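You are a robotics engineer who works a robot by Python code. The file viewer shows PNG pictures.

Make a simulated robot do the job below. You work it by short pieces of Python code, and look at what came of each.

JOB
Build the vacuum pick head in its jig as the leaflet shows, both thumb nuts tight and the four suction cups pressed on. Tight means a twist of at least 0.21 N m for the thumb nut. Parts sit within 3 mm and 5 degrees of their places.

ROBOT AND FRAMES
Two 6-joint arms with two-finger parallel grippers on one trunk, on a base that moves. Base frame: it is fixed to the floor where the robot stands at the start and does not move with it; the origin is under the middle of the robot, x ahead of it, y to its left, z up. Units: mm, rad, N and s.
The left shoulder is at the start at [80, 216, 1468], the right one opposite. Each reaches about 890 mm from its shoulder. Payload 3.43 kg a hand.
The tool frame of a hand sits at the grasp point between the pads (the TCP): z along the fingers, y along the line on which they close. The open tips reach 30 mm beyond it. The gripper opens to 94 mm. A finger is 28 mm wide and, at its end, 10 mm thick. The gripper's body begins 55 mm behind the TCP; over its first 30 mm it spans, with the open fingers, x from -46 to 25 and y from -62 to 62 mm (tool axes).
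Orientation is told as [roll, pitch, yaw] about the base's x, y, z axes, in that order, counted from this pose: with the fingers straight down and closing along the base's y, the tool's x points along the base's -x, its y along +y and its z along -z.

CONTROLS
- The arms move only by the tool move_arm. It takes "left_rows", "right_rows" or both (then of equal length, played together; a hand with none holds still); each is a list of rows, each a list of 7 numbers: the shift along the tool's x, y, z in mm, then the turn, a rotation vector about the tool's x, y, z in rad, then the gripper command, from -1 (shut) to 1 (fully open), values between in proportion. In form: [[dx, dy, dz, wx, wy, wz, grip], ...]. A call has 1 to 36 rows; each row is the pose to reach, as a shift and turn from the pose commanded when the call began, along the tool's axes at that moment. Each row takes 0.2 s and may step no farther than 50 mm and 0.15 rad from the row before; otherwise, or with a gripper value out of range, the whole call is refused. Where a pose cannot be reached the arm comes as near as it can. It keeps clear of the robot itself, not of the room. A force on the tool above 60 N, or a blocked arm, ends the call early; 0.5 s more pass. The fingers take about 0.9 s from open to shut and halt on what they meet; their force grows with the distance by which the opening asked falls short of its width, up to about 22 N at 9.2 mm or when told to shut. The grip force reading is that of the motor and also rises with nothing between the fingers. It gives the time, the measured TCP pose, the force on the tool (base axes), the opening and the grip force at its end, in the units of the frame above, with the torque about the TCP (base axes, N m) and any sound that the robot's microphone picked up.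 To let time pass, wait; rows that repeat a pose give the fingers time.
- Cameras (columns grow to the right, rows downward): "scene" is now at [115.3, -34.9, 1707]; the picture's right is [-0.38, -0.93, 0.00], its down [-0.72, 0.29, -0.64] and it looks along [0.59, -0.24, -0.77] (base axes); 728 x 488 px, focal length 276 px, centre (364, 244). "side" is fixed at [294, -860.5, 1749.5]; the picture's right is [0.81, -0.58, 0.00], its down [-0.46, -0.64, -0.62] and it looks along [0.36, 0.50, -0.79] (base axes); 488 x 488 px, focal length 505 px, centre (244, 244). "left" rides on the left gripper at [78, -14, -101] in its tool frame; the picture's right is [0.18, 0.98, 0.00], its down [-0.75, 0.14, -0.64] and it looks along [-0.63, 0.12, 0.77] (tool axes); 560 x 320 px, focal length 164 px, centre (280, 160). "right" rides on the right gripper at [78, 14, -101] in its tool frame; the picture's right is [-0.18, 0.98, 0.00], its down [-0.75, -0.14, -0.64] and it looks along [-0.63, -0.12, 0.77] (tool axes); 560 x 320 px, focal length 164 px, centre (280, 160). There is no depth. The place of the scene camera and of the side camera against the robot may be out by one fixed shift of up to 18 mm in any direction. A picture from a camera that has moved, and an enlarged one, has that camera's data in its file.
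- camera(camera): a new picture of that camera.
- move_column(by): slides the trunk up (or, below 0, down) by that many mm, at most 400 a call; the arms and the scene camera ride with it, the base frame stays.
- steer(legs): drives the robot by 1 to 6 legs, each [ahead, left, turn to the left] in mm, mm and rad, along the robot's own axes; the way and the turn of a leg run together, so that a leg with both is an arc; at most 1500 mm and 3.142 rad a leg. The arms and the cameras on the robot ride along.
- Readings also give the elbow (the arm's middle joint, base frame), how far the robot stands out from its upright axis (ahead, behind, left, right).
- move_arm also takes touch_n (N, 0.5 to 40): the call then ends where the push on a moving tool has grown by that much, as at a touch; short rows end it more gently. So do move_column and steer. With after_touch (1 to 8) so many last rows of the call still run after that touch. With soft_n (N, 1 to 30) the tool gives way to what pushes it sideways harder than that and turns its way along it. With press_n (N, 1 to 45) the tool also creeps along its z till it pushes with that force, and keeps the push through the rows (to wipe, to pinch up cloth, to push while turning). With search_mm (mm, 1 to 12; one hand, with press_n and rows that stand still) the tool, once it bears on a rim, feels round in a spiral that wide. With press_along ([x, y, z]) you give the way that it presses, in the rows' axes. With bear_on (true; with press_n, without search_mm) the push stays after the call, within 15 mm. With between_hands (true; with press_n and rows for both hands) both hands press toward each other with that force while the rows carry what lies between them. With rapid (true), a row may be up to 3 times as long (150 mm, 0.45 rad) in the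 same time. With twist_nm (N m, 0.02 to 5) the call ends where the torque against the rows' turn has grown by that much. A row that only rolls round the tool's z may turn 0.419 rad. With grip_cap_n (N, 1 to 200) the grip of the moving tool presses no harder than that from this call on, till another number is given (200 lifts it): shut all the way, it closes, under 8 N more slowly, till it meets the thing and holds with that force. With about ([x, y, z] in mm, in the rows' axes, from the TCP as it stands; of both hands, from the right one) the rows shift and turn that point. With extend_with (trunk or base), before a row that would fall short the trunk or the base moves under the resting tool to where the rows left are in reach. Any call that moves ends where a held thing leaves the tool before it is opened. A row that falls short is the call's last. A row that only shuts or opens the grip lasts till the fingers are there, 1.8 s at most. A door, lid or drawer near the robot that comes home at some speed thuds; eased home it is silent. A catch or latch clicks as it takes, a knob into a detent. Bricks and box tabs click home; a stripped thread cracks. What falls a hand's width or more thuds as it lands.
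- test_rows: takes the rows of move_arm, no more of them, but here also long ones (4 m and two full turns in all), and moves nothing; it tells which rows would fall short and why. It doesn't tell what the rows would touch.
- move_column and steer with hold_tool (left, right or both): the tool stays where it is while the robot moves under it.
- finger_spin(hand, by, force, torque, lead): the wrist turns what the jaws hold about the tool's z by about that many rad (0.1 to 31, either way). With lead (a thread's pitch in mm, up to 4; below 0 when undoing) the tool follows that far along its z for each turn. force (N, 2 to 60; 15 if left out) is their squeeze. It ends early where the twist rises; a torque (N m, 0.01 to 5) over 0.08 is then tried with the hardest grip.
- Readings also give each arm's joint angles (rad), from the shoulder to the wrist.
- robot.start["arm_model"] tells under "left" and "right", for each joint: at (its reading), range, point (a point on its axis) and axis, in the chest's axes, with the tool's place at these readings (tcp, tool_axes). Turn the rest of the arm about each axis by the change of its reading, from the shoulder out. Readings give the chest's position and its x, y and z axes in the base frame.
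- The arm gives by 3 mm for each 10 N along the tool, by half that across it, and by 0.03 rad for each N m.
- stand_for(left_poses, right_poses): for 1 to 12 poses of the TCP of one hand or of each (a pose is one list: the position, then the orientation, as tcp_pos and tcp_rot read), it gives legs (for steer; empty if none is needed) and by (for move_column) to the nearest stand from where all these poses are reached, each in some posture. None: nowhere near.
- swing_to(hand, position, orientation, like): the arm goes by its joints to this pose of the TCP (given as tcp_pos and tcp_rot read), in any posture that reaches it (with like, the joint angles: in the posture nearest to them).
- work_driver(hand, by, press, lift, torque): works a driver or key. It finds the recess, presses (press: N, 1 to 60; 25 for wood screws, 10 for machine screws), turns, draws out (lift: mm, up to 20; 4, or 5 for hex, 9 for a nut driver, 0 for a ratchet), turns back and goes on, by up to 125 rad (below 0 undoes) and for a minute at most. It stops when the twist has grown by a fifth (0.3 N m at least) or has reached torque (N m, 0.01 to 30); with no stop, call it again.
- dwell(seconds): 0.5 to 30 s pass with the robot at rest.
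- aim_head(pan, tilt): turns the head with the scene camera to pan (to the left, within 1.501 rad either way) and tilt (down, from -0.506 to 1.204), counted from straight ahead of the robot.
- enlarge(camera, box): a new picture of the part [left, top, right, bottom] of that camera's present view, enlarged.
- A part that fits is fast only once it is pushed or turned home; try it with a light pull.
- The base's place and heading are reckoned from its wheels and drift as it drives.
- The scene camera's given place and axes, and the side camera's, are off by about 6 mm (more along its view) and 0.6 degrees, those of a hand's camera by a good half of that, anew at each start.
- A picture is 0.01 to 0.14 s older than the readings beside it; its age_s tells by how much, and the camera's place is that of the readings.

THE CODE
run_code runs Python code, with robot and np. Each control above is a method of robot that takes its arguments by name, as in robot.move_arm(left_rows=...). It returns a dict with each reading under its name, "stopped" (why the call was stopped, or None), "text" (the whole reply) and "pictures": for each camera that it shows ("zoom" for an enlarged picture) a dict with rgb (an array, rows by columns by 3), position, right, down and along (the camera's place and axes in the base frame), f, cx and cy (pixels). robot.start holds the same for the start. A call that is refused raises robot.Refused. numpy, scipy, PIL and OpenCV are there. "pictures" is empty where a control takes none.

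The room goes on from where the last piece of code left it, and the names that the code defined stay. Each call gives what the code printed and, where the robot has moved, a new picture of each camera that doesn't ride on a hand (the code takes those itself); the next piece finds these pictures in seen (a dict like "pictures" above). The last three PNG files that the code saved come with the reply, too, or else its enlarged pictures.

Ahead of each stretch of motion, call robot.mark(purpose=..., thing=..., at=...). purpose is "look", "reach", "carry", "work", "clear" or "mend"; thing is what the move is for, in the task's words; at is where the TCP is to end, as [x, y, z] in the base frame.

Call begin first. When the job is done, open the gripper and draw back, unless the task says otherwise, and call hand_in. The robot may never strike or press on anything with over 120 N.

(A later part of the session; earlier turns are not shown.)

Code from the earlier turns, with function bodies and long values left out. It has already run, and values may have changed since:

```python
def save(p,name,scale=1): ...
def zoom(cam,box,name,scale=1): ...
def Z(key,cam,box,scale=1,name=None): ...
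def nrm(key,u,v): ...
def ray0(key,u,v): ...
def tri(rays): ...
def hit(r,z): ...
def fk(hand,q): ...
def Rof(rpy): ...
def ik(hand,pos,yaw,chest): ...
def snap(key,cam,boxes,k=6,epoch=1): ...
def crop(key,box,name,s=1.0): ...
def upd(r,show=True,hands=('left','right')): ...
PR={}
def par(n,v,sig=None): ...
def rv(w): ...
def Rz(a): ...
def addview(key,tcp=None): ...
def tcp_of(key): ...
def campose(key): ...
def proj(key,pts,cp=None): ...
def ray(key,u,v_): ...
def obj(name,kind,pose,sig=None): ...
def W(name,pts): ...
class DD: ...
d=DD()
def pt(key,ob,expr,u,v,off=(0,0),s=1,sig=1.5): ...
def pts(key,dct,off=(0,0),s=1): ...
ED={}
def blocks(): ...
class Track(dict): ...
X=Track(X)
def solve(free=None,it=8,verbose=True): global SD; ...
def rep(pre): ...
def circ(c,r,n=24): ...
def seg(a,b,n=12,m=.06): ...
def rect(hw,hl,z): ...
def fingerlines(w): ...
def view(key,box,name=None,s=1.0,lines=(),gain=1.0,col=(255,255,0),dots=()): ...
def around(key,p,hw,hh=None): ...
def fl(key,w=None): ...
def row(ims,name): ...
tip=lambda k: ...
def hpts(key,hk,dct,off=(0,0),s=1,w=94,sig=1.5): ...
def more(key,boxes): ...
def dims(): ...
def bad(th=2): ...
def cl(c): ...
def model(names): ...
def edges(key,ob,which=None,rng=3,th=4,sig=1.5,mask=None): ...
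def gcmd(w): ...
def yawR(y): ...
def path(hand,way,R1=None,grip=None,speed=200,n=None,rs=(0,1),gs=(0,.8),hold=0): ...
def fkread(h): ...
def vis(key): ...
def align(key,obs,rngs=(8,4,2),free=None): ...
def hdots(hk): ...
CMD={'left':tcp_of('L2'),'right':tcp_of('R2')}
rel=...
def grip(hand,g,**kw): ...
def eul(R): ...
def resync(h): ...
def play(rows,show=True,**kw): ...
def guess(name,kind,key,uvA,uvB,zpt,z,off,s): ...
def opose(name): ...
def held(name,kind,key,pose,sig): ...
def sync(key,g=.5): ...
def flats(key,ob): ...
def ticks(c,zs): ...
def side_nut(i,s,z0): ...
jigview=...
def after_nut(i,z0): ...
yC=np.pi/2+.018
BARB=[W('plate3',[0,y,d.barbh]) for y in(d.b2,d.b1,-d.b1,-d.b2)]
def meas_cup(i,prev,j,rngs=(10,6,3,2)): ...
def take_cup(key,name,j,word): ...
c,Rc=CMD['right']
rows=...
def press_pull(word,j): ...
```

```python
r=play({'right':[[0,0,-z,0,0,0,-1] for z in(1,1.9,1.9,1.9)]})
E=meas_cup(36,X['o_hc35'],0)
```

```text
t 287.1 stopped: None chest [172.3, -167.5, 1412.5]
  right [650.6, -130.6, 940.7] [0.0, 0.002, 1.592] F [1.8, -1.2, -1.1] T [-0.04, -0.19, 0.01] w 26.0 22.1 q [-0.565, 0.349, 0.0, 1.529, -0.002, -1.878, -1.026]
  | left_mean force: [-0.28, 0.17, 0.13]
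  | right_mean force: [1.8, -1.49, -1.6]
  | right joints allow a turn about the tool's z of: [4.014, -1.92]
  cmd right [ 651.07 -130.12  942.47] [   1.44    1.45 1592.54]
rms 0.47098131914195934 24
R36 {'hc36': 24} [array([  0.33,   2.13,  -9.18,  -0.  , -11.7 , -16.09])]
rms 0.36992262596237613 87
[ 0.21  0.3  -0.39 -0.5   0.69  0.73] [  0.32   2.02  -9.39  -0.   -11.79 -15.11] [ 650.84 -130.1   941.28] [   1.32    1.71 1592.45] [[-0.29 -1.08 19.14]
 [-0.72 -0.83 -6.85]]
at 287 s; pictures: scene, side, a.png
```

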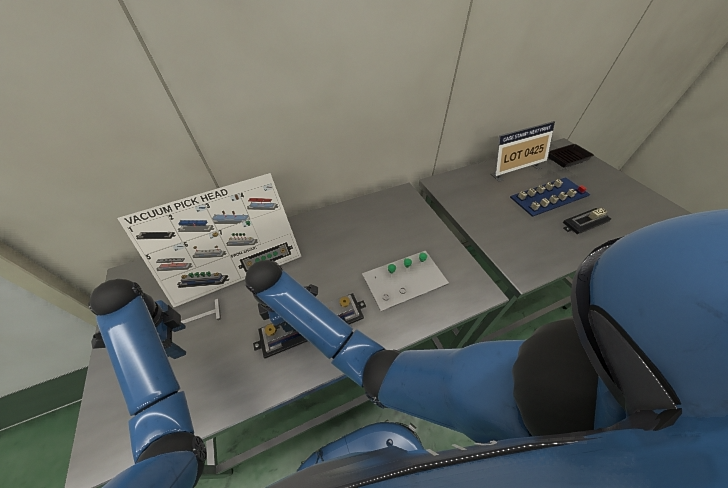

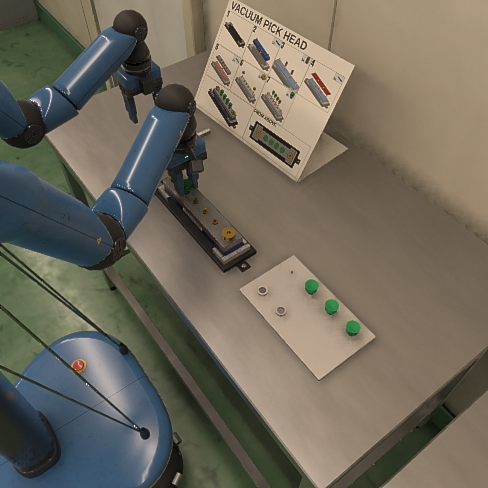

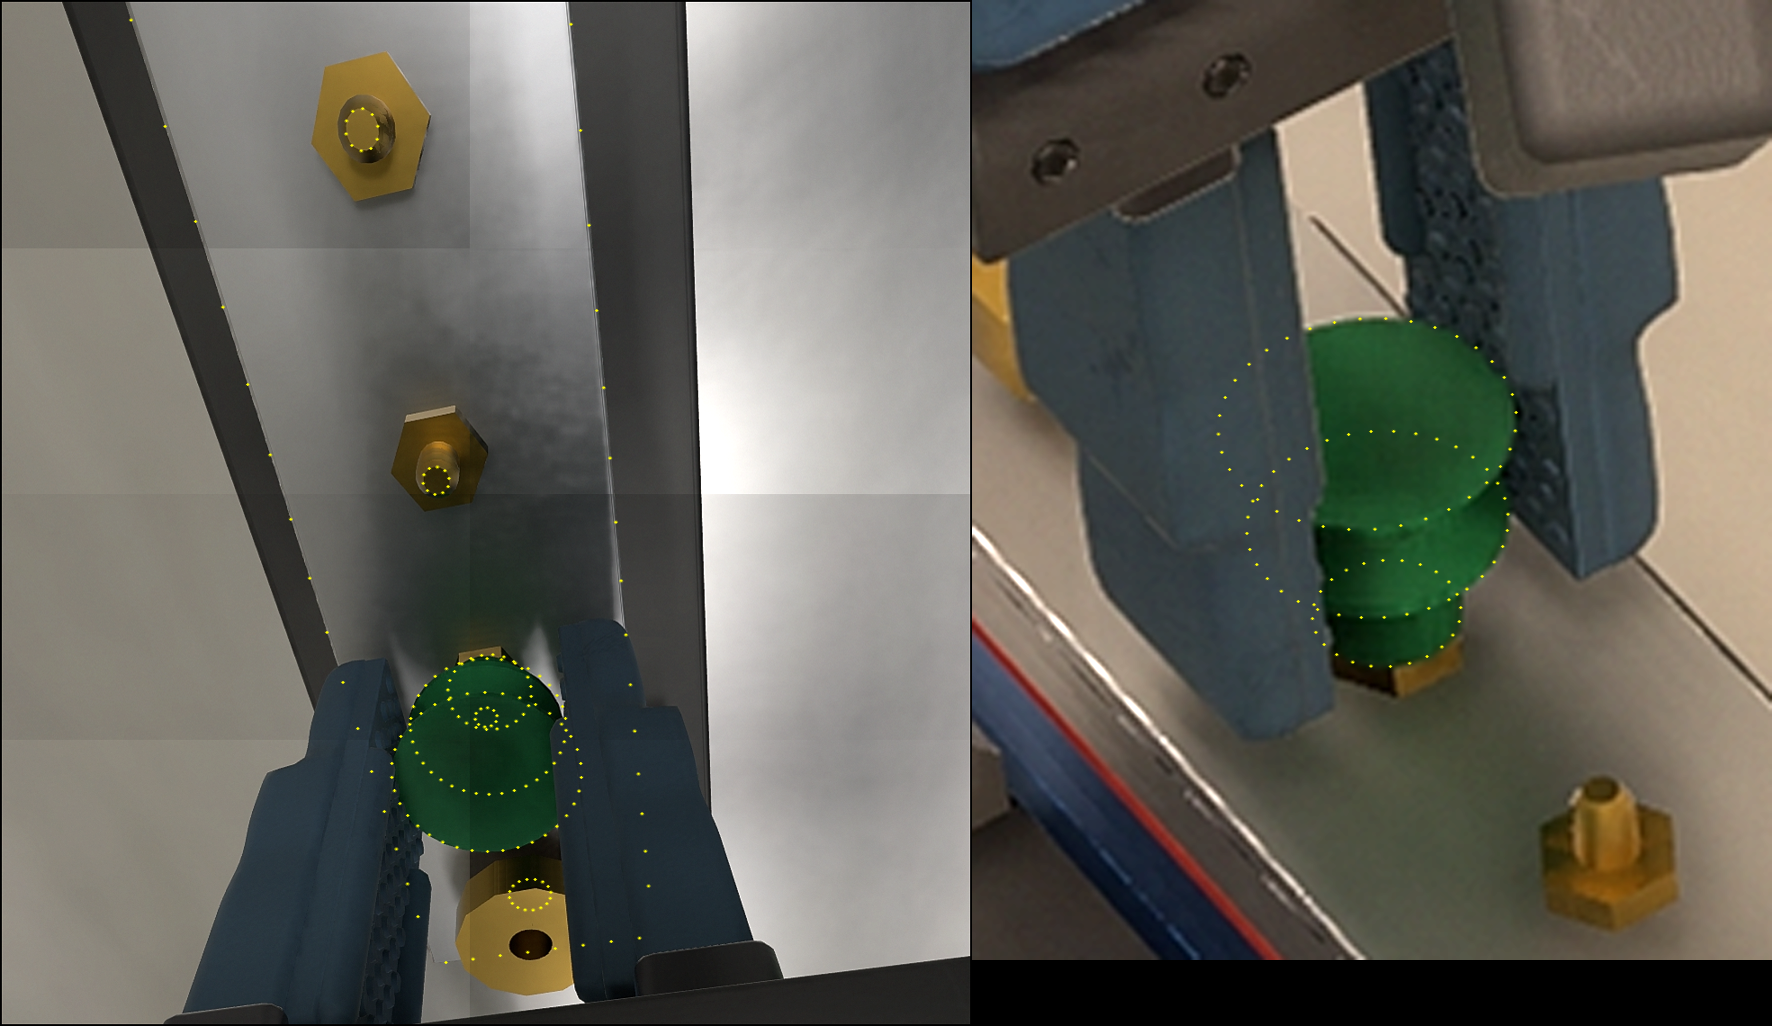

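```python
def to_cup(i,name,word,prevword,others):
    c=CMD['right'][0]; u=X['o_'+name]
    robot.mark(purpose='clear',thing=prevword+' suction cup',at=[c[0],c[1]-35,960])
    grip('right',gcmd(42))
    robot.mark(purpose='reach',thing=word+' suction cup',at=[u[0],u[1],u[2]+10])
    rows=path('right',[[c[0],c[1]-3,960],[c[0]+1,c[1]-60,963],[u[0],u[1]+15,952],[u[0],u[1],u[2]+37]],yawR(yC),speed=190)
    t=robot.test_rows(right_rows=rows)['text'];print(t,len(rows))
    if 'short' in t: return False
    if play({'right':rows})['stopped']: return False
    k='R%d'%i; snap(k,'right',[[180,0,400,190]],k=4); addview(k); align(k,[name]+others,(10,5,3,2))
    e=rel(k,name)[0]; print(tcp_of(k)[0],eul(tcp_of(k)[1]),e)
    kc='C%d'%i; snap(kc,'scene',[[250,275,370,356]]); addview(kc); jigview(kc)
    row([view(k,[720,0,1600,760],s=.8,dots=model([name]+others),gain=1.3),view(kc,[1500,1650,2220,2136],s=1.5,dots=model(['plate3']),gain=1.3)],'b.png')
    return np.linalg.norm(e[:2])<4
if to_cup(37,'cup2','second','first',['cup3']) and take_cup('R37','cup2',1,'second'): E=meas_cup(38,[0,0,-10,0,0,0],1)
```

```text
t 287.9 stopped: None chest [171.5, -167.0, 1412.6]
  right [651.0, -129.9, 942.6] [0.0, 0.002, 1.593] F [0.7, -0.2, 0.5] T [0.0, 0.03, 0.0] w 41.7 0.0 q [-0.567, 0.351, 0.0, 1.531, -0.002, -1.881, -1.026]
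  | left_mean force: [-0.01, -0.03, 0.18]
  | right_mean force: [0.91, -0.86, -0.52]
  | right joints allow a turn about the tool's z of: [4.014, -1.92]
  cmd right [ 651.07 -130.12  942.47] [   1.44    1.45 1592.54]
every row is in reach 16
t 291.4 stopped: None chest [171.9, -167.3, 1412.5]
  right [727.5, -486.8, 920.2] [0.003, -0.003, 1.586] F [-0.1, -0.5, 0.9] T [-0.01, 0.01, 0.0] w 41.7 0.0 q [0.216, 0.38, 0.0, 1.417, 0.003, -1.801, -1.801]
  | right joints allow a turn about the tool's z of: [4.712, -1.047]
  cmd right [ 727.64 -487.03  920.59] [   0.     0.  1588.8]
rms 0.22703802846963836 90
R37 {'cup2': 54, 'cup3': 36} [array([-1.13,  0.33,  0.29,  0.12,  0.27, -0.27])]
[ 726.21 -486.51  920.74] [   3.4    -4.33 1584.6 ] [ 0.7  -1.55 37.13]
sync [-1.43  0.52  0.14] [ 3.4  -4.33 -4.2 ]
t 292.7 stopped: None chest [171.9, -167.3, 1412.6]
  right [728.2, -487.6, 894.6] [0.001, -0.003, 1.586] F [0.0, 0.5, -0.1] T [-0.04, 0.04, -0.01] w 41.7 0.0 q [0.216, 0.38, 0.0, 1.333, 0.003, -1.716, -1.801]
  | right joints allow a turn about the tool's z of: [4.712, -1.047]
  cmd right [ 727.64 -487.03  893.59] [   0.     0.  1588.8]
t 293.7 stopped: None chest [171.9, -167.1, 1412.5]
  right [728.0, -487.9, 894.5] [0.001, -0.003, 1.584] F [1.0, 2.0, -0.2] T [0.04, 0.01, -0.01] w 26.2 22.4 q [0.218, 0.377, 0.0, 1.337, 0.003, -1.714, -1.801]
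  | left_mean force: [-0.17, 0.11, -0.04]
  | right_mean force: [0.28, 0.66, 0.16]
  | right joints allow a turn about the tool's z of: [4.712, -1.047]
  cmd right [ 727.64 -487.03  893.59] [   0.     0.  1588.8]
every row is in reach 19
t 297.8 stopped: None chest [171.9, -167.3, 1412.5]
  right [652.6, -168.8, 950.6] [0.001, -0.001, 1.584] F [0.5, 0.6, -0.3] T [0.0, 0.04, -0.04] w 26.2 22.2 q [-0.489, 0.305, 0.0, 1.625, 0.002, -1.93, -1.096]
  | right joints allow a turn about the tool's z of: [4.014, -1.92]
  cmd right [ 652.44 -169.07  952.76] [   0.     0.  1588.8]
rms 0.3874327446493575 31
R38 {'hc38': 31} [array([  0.1 ,   0.86,  -9.54,   0.  , -13.69,  -4.04])]
rms 0.32898260954388037 92
[ 0.28 -0.45 -0.67 -0.1   0.82  0.25] [  0.1    0.79  -9.67  -0.   -14.6   -3.31] [ 652.91 -169.62  950.94] [   0.84   -1.11 1585.36] [[ 1.37 -1.33 28.51]
 [ 1.26 -0.93  2.52]]
at 298 s; pictures: scene, side, b.png, a.png
```

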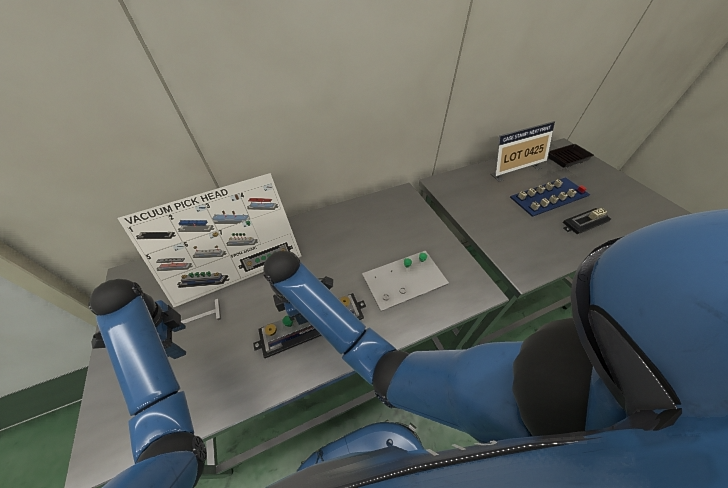

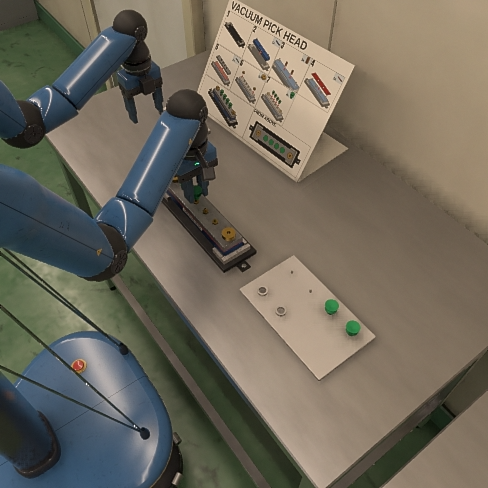

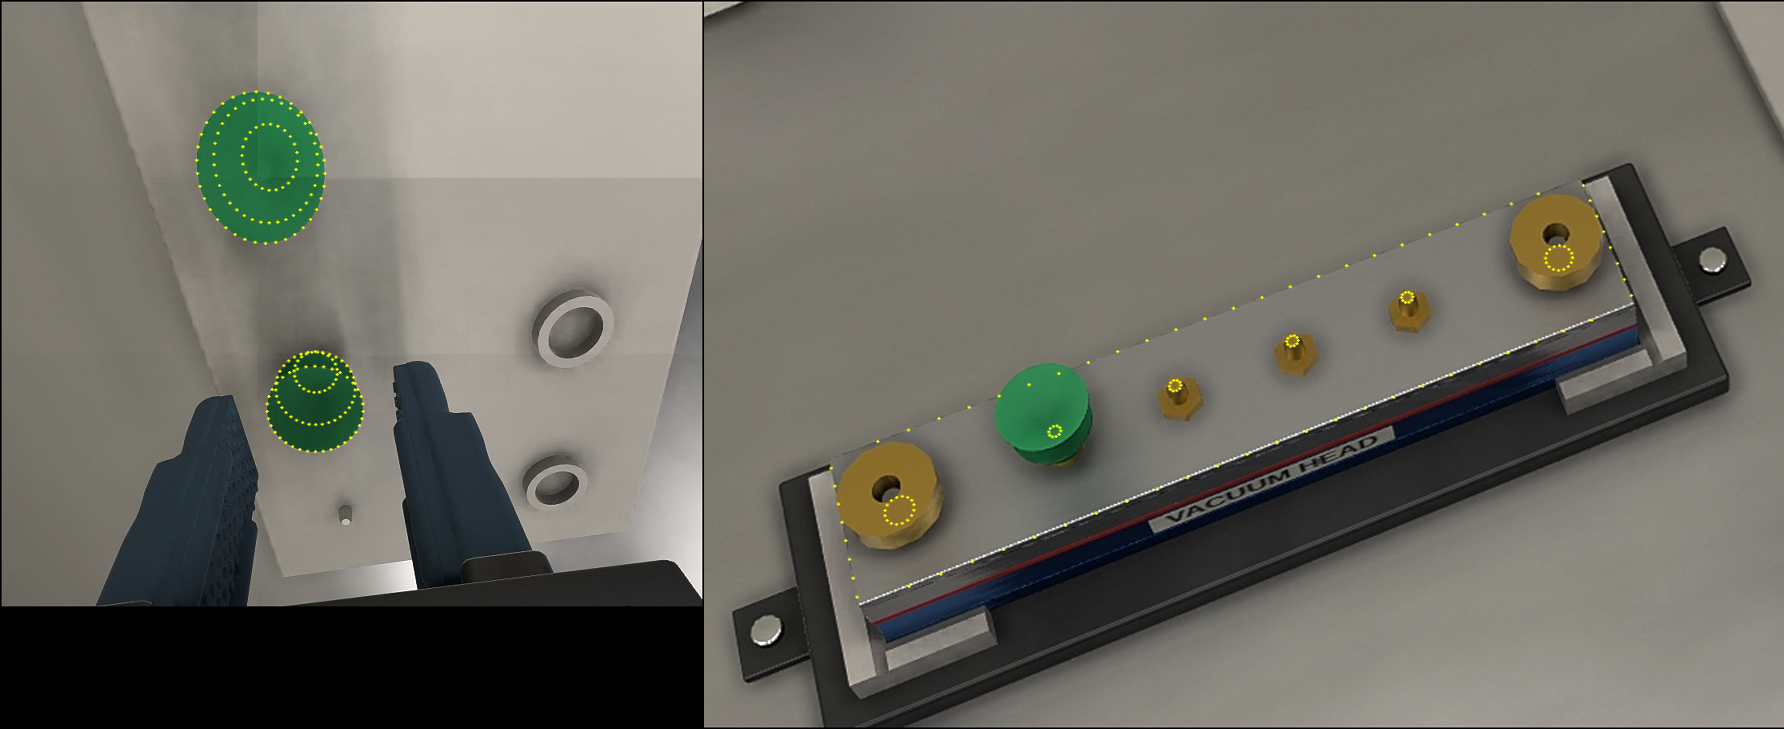

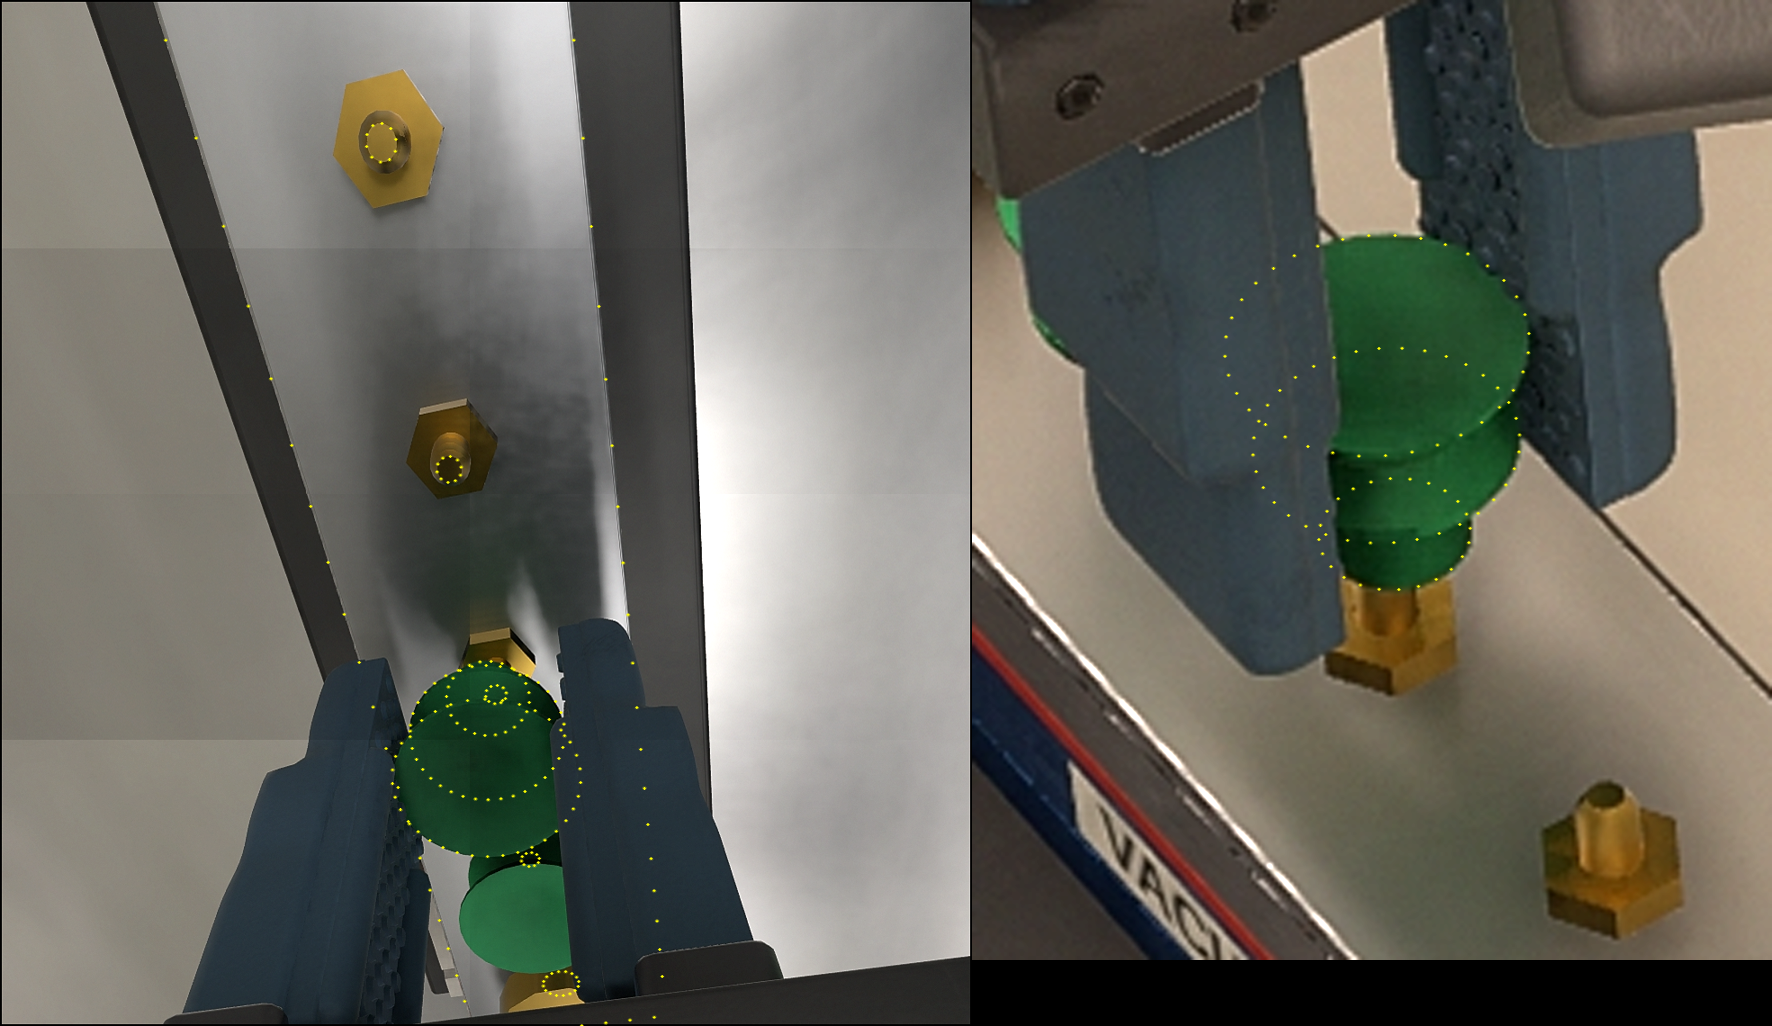

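```python
def seat_cup(i,j,word,E):
    sync('R%d'%i,0); c,Rc=CMD['right']; s=BARB[j]; e=-(E[1]*.7+E[0]*.3); gap=E[1][2]; D=gap+7.5
    zs=[gap*.25,gap*.65]+list(np.linspace(gap+.5,D+4,8))+[D+4]*2
    rows=[[float(a) for a in np.r_[Rc.T@np.array([e[0]*f_,e[1]*f_,-z]),0,0,0,-1]] for z,f_ in zip(zs,[.7]+[1]*20)]
    robot.mark(purpose='work',thing=word+' suction cup',at=[s[0],s[1],c[2]-D])
    r=play({'right':rows},touch_n=15)
    if 'snap' in r['text'] and not r['stopped']:
        r=play({'right':[[0,0,-z,0,0,0,-1] for z in(2.5,4.7,5.8,5.8,5.8)]})
    return meas_cup(i+1,X['o_hc%d'%i],j,(4,3,2))
E=seat_cup(38,1,'second',E)
```

```text
sync [ 0.46 -0.55 -1.82] [ 0.84 -1.11 -3.44]
t 300.4 stopped: None chest [170.6, -167.8, 1412.9]
  right [653.1, -167.8, 941.0] [0.001, -0.001, 1.584] F [-0.8, -1.5, 7.2] T [-0.03, 0.09, 0.0] w 26.2 22.0 q [-0.49, 0.298, 0.0, 1.6, 0.002, -1.901, -1.093]
  | left_mean force: [-0.2, 0.07, 0.18]
  | right_mean force: [0.03, -0.71, 7.74]
  | right joints allow a turn about the tool's z of: [4.014, -1.92]
  | heard: snap
  cmd right [ 651.62 -168.57  936.92] [   0.     0.  1588.8]
t 301.5 stopped: None chest [171.9, -167.2, 1413.5]
  right [653.2, -167.7, 941.1] [0.003, -0.001, 1.584] F [-1.9, -1.9, -6.9] T [0.01, 0.0, 0.0] w 26.2 22.7 q [-0.492, 0.298, 0.0, 1.604, 0.002, -1.904, -1.093]
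  | left_mean force: [-0.33, -0.03, 0.22]
  | right_mean force: [-1.92, -1.5, -6.25]
  | right joints allow a turn about the tool's z of: [4.014, -1.92]
  cmd right [ 651.62 -168.57  942.72] [   0.     0.  1588.8]
rms 0.377094422700792 30
R39 {'hc39': 30} [array([-0.03,  0.72, -9.61, -0.  , -8.02, -7.04])]
rms 0.36837296206799697 96
[-0.46 -0.22 -1.26  0.08  1.24 -0.26] [-0.03  0.7  -9.68 -0.   -9.01 -5.92] [ 651.46 -168.79  940.9 ] [   2.74   -0.21 1584.68] [[ 0.03 -0.42 18.47]
 [-0.2  -0.18 -7.53]]
at 302 s; pictures: scene, side, a.png
```

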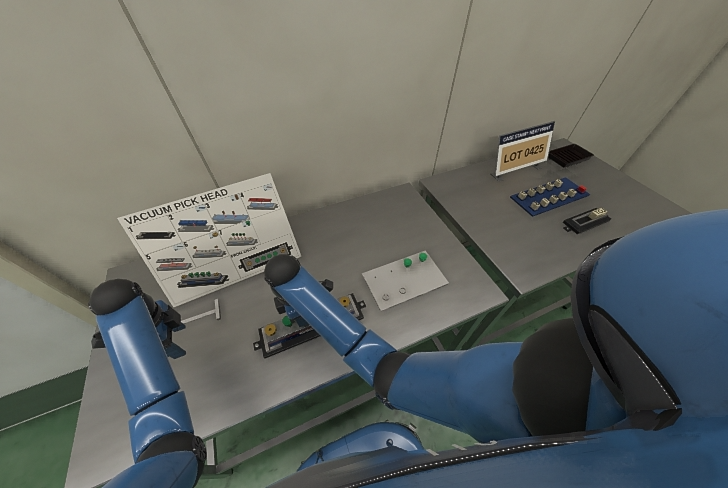

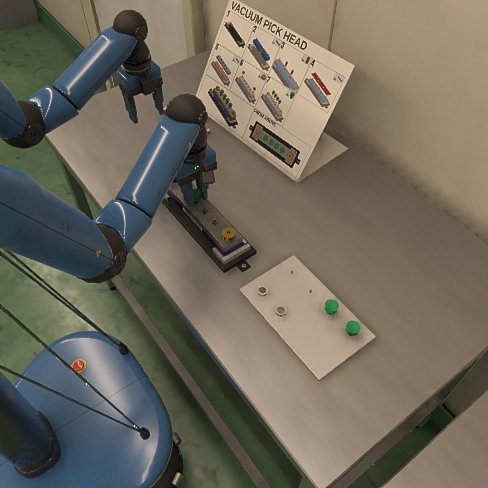

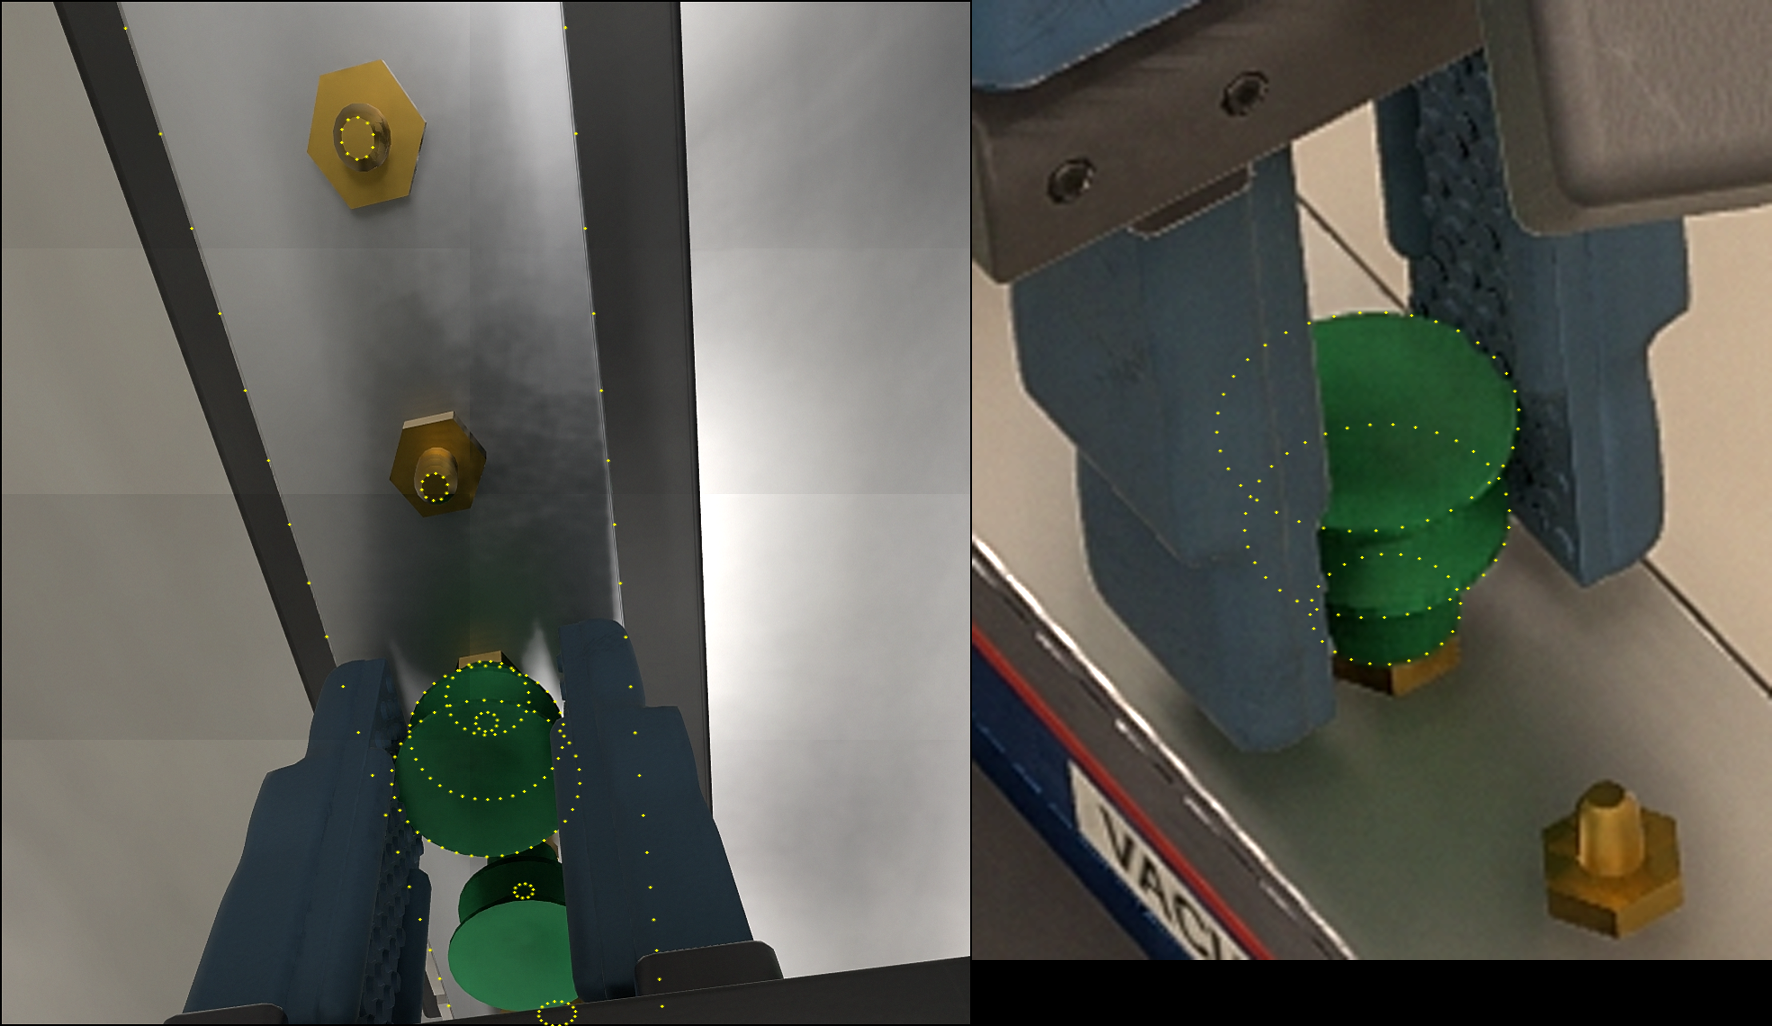

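```python
if to_cup(40,'cup3','third','second',['cup4']) and take_cup('R40','cup3',2,'third'): E=meas_cup(41,[0,0,-10,0,0,0],2)
```

```text
t 303.1 stopped: None chest [171.7, -166.9, 1413.7]
  right [653.5, -167.4, 940.7] [0.003, -0.001, 1.584] F [0.2, 0.5, 0.0] T [0.01, -0.03, -0.03] w 41.8 0.1 q [-0.492, 0.298, 0.0, 1.602, 0.002, -1.901, -1.093]
  | left_mean force: [0.08, 0.21, 0.06]
  | right_mean force: [-0.02, -0.6, -0.29]
  | right joints allow a turn about the tool's z of: [4.014, -1.92]
  cmd right [ 651.62 -168.57  942.72] [   0.     0.  1588.8]
every row is in reach 16
t 306.8 stopped: None chest [171.4, -167.0, 1413.7]
  right [730.2, -546.4, 921.3] [0.001, -0.001, 1.584] F [-0.5, 0.6, 0.2] T [-0.03, 0.02, -0.01] w 41.8 0.0 q [0.33, 0.435, 0.0, 1.339, 0.002, -1.773, -1.913]
  | right joints allow a turn about the tool's z of: [4.887, -1.047]
  cmd right [ 728.73 -547.    920.6 ] [   0.     0.  1588.8]
rms 0.27164866770411605 91
R40 {'cup3': 55, 'cup4': 36} [array([-1.19, -0.14,  0.67,  0.13,  0.28, -0.19])]
[ 728.57 -546.07  922.32] [   0.93   -1.68 1583.77] [ 1.   -0.18 38.72]
sync [-0.16  0.93  1.72] [ 0.93 -1.68 -5.02]
t 308.1 stopped: None chest [171.5, -167.0, 1413.7]
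  right [727.1, -549.7, 891.4] [0.003, -0.001, 1.584] F [-0.6, -0.3, 0.2] T [0.01, -0.03, 0.0] w 41.8 0.2 q [0.335, 0.431, 0.0, 1.251, 0.002, -1.682, -1.92]
  | right joints allow a turn about the tool's z of: [4.887, -1.047]
  cmd right [ 728.73 -547.    893.6 ] [   0.     0.  1588.8]
t 309.1 stopped: None chest [171.5, -167.0, 1413.7]
  right [727.6, -549.8, 891.9] [0.002, -0.003, 1.592] F [0.8, 0.3, -0.2] T [0.01, -0.01, 0.06] w 26.2 22.1 q [0.335, 0.433, 0.0, 1.25, 0.002, -1.684, -1.927]
  | left_mean force: [0.17, 0.35, -0.04]
  | right_mean force: [-0.18, 0.06, 0.13]
  | right joints allow a turn about the tool's z of: [4.887, -1.047]
  cmd right [ 728.73 -547.    893.6 ] [   0.     0.  1588.8]
every row is in reach 20
t 313.2 stopped: None chest [171.6, -166.9, 1413.7]
  right [653.1, -208.9, 951.6] [0.0, -0.001, 1.592] F [-0.5, -0.1, 0.7] T [0.01, -0.01, 0.01] w 26.2 22.4 q [-0.41, 0.26, 0.0, 1.693, 0.0, -1.953, -1.182]
  | right joints allow a turn about the tool's z of: [4.189, -1.745]
  cmd right [ 653.05 -207.03  952.76] [   0.     0.  1588.8]
rms 0.535854815767444 10
R41 {'hc41': 10} [array([-0.13, -0.68, -8.54,  0.  , 28.77,  0.7 ])]
rms 0.48113973005819066 77
[-0.72 -0.9   0.06 -0.48  0.07  0.46] [ 0.06 -0.44 -7.93 -0.   26.62  5.49] [ 652.46 -208.87  952.28] [   0.17   -0.01 1591.55] [[ 0.34 -1.4  31.59]
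 [ 0.49 -2.09  5.6 ]]
at 313 s; pictures: scene, side, b.png, a.png
```

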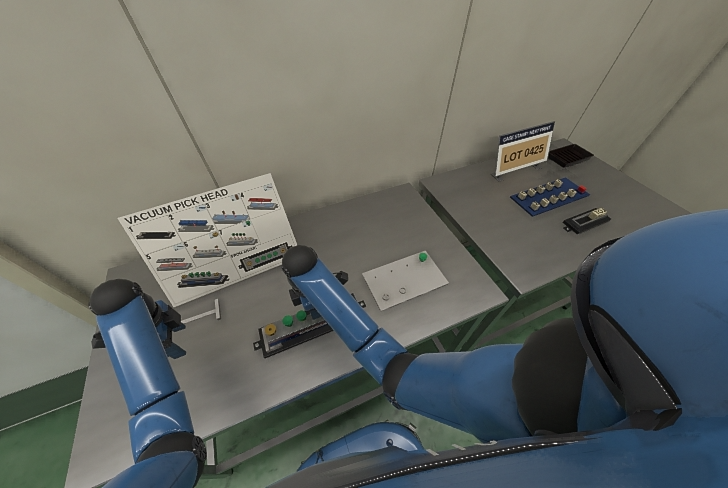

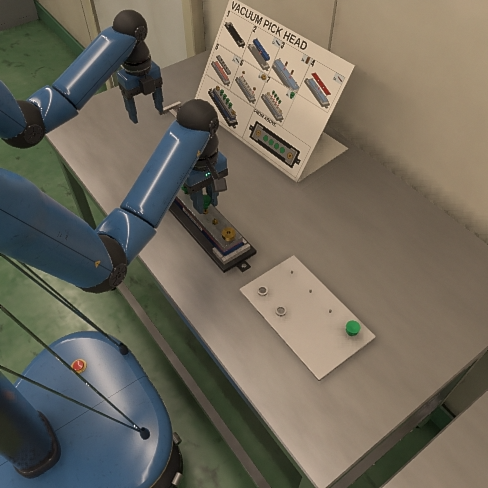

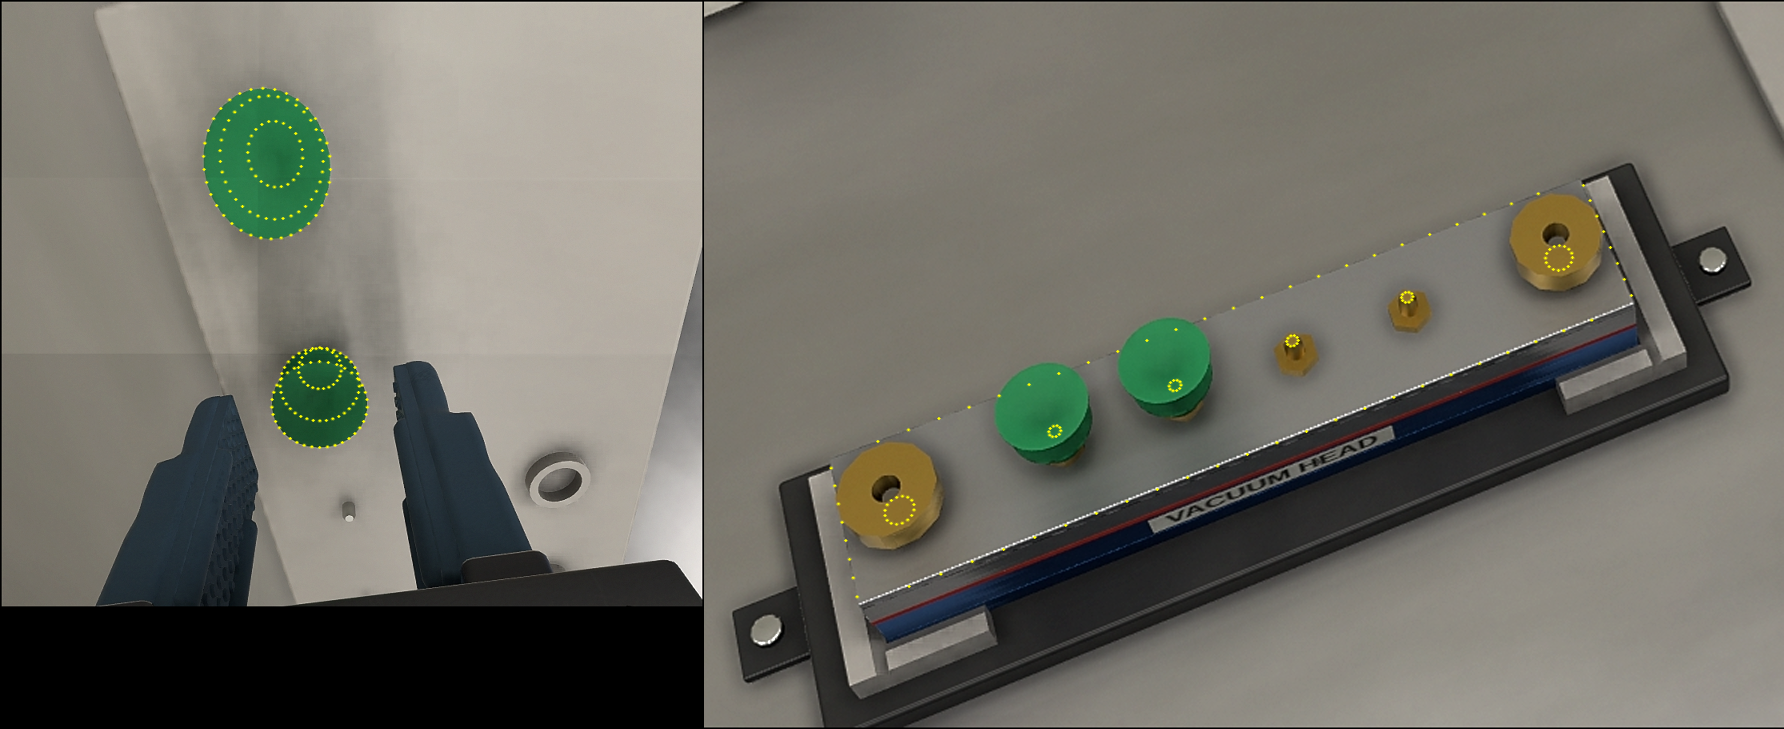

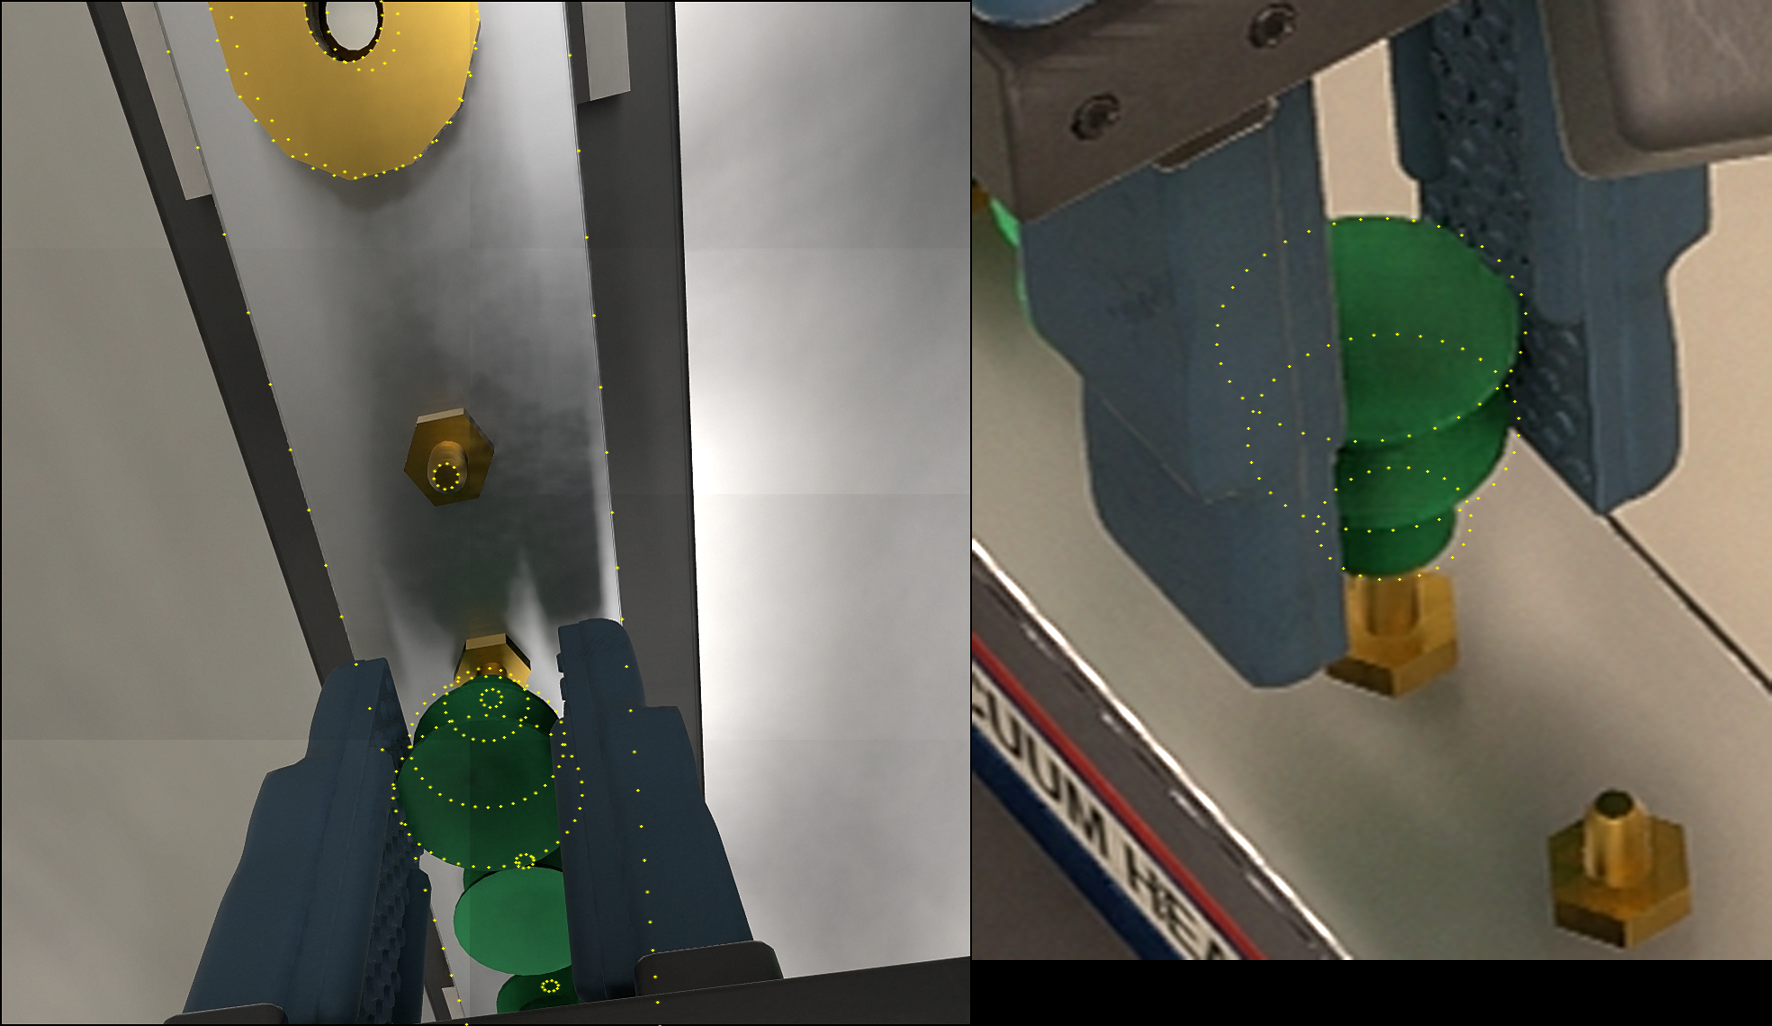

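```python
for k in [k for k in ED if k[1]=='hc41' or k[0]=='R41']: del ED[k]
E=meas_cup(41,[0,-.9,-8.3,0,-25,0],2,(6,3,2))
```

```text
rms 0.37937977660786826 29
R41 {'hc41': 29} [array([ 0.18, -1.14, -8.23,  0.  , -9.51, -9.81])]
rms 0.37693579199664357 104
[-0.7  -0.9  -0.11 -0.67  0.22  0.45] [  0.21  -1.17  -8.29  -0.   -10.03  -8.42] [ 652.48 -208.87  952.11] [   0.33    0.18 1591.55] [[ 0.2  -0.67 31.07]
 [-0.04 -0.42  5.07]]
at 313 s; pictures: a.png
```

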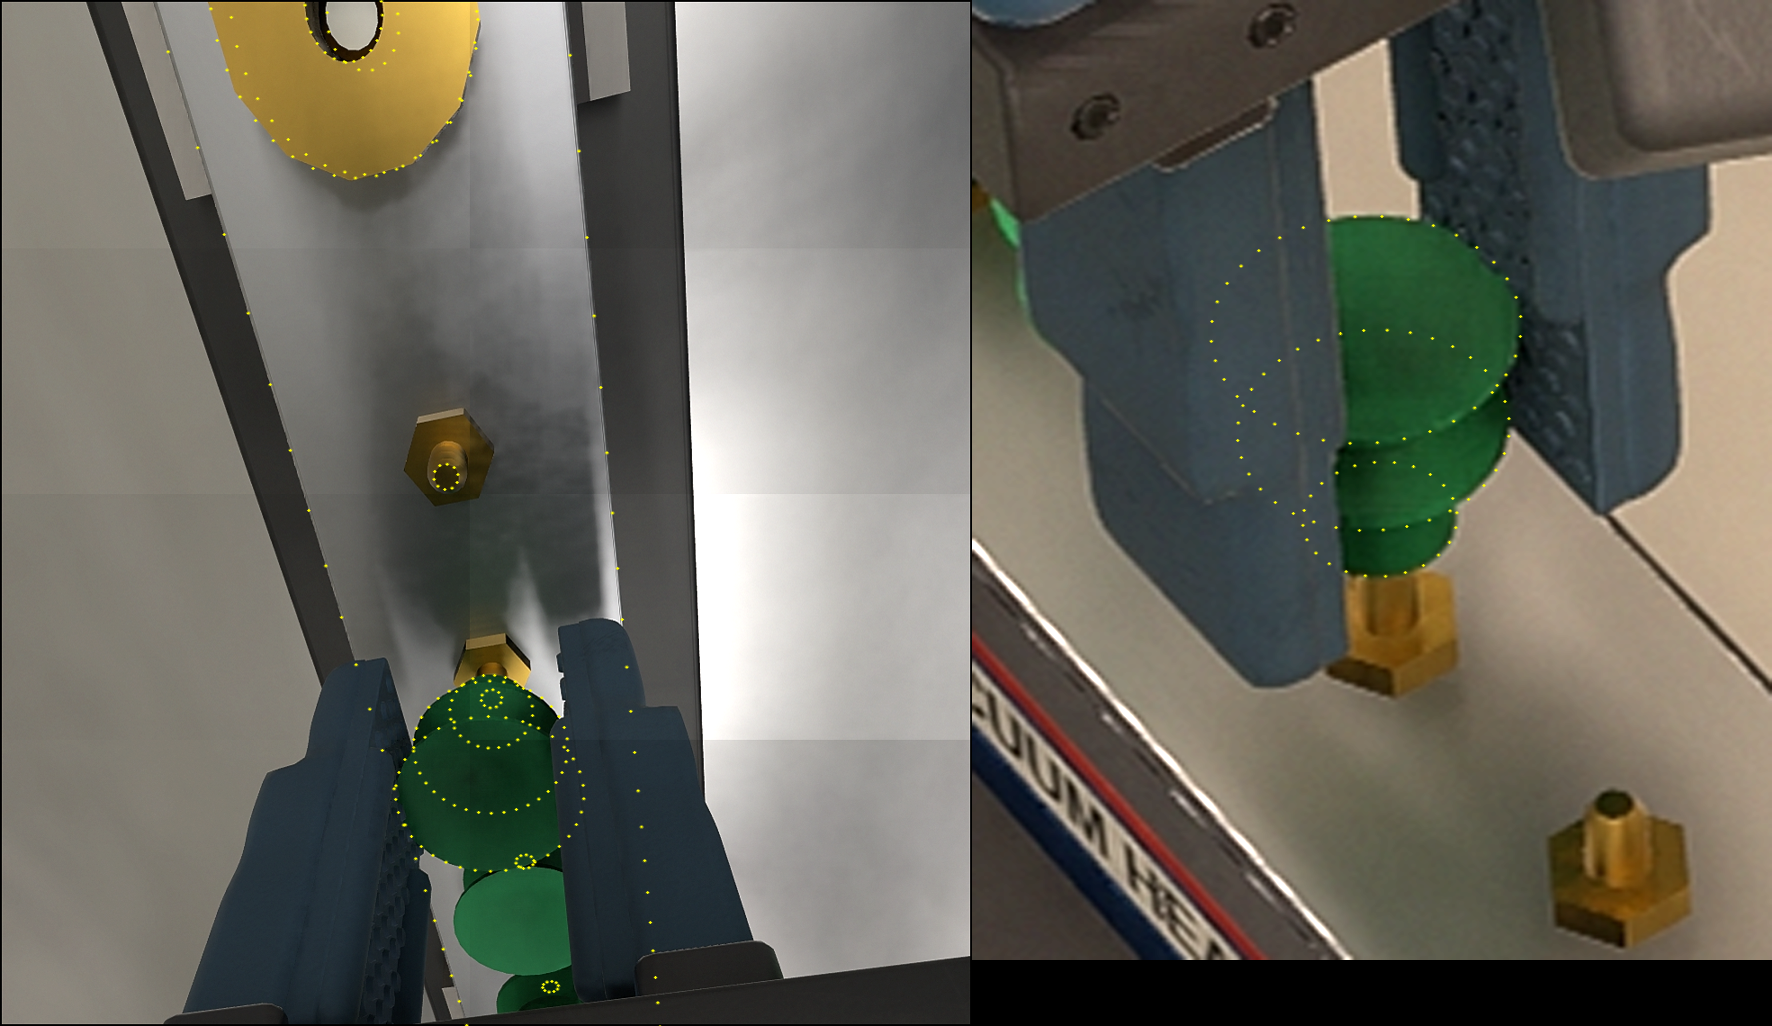

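```python
E=seat_cup(41,2,'third',E)
```

```text
sync [-0.57 -1.84 -0.65] [0.33 0.18 2.75]
t 315.8 stopped: None chest [170.5, -169.1, 1412.8]
  right [651.8, -208.1, 939.7] [-0.006, -0.002, 1.593] F [-0.5, -4.8, 9.3] T [-0.04, -0.08, -0.02] w 26.2 22.1 q [-0.414, 0.251, 0.0, 1.665, -0.003, -1.911, -1.178]
  | left_mean force: [0.2, 0.48, 0.47]
  | right_mean force: [-0.33, -4.65, 10.42]
  | right joints allow a turn about the tool's z of: [4.189, -1.745]
  | heard: snap
  cmd right [ 652.45 -208.37  935.54] [   0.     0.  1588.8]
t 316.9 stopped: None chest [172.1, -169.9, 1413.3]
  right [651.8, -208.1, 939.7] [-0.007, 0.0, 1.592] F [0.9, -3.5, -3.1] T [0.01, -0.18, 0.01] w 26.2 22.5 q [-0.414, 0.248, 0.0, 1.672, -0.003, -1.915, -1.178]
  | left_mean force: [-0.53, 0.07, -0.08]
  | right_mean force: [0.44, -2.94, -3.0]
  | right joints allow a turn about the tool's z of: [4.189, -1.745]
  cmd right [ 652.45 -208.37  941.34] [   0.     0.  1588.8]
rms 0.36701975863272396 29
R42 {'hc42': 29} [array([  0.12,  -1.47,  -8.28,  -0.  ,   6.11, -13.3 ])]
rms 0.3867527757585908 104
[-0.21 -0.74 -0.82 -0.24  0.16  0.63] [  0.15  -1.49  -8.39  -0.     1.46 -10.8 ] [ 652.07 -208.82  939.66] [  -4.18    0.7  1590.84] [[-0.13 -0.3  18.51]
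 [-0.3  -0.36 -7.49]]
at 317 s; pictures: scene, side, a.png
```

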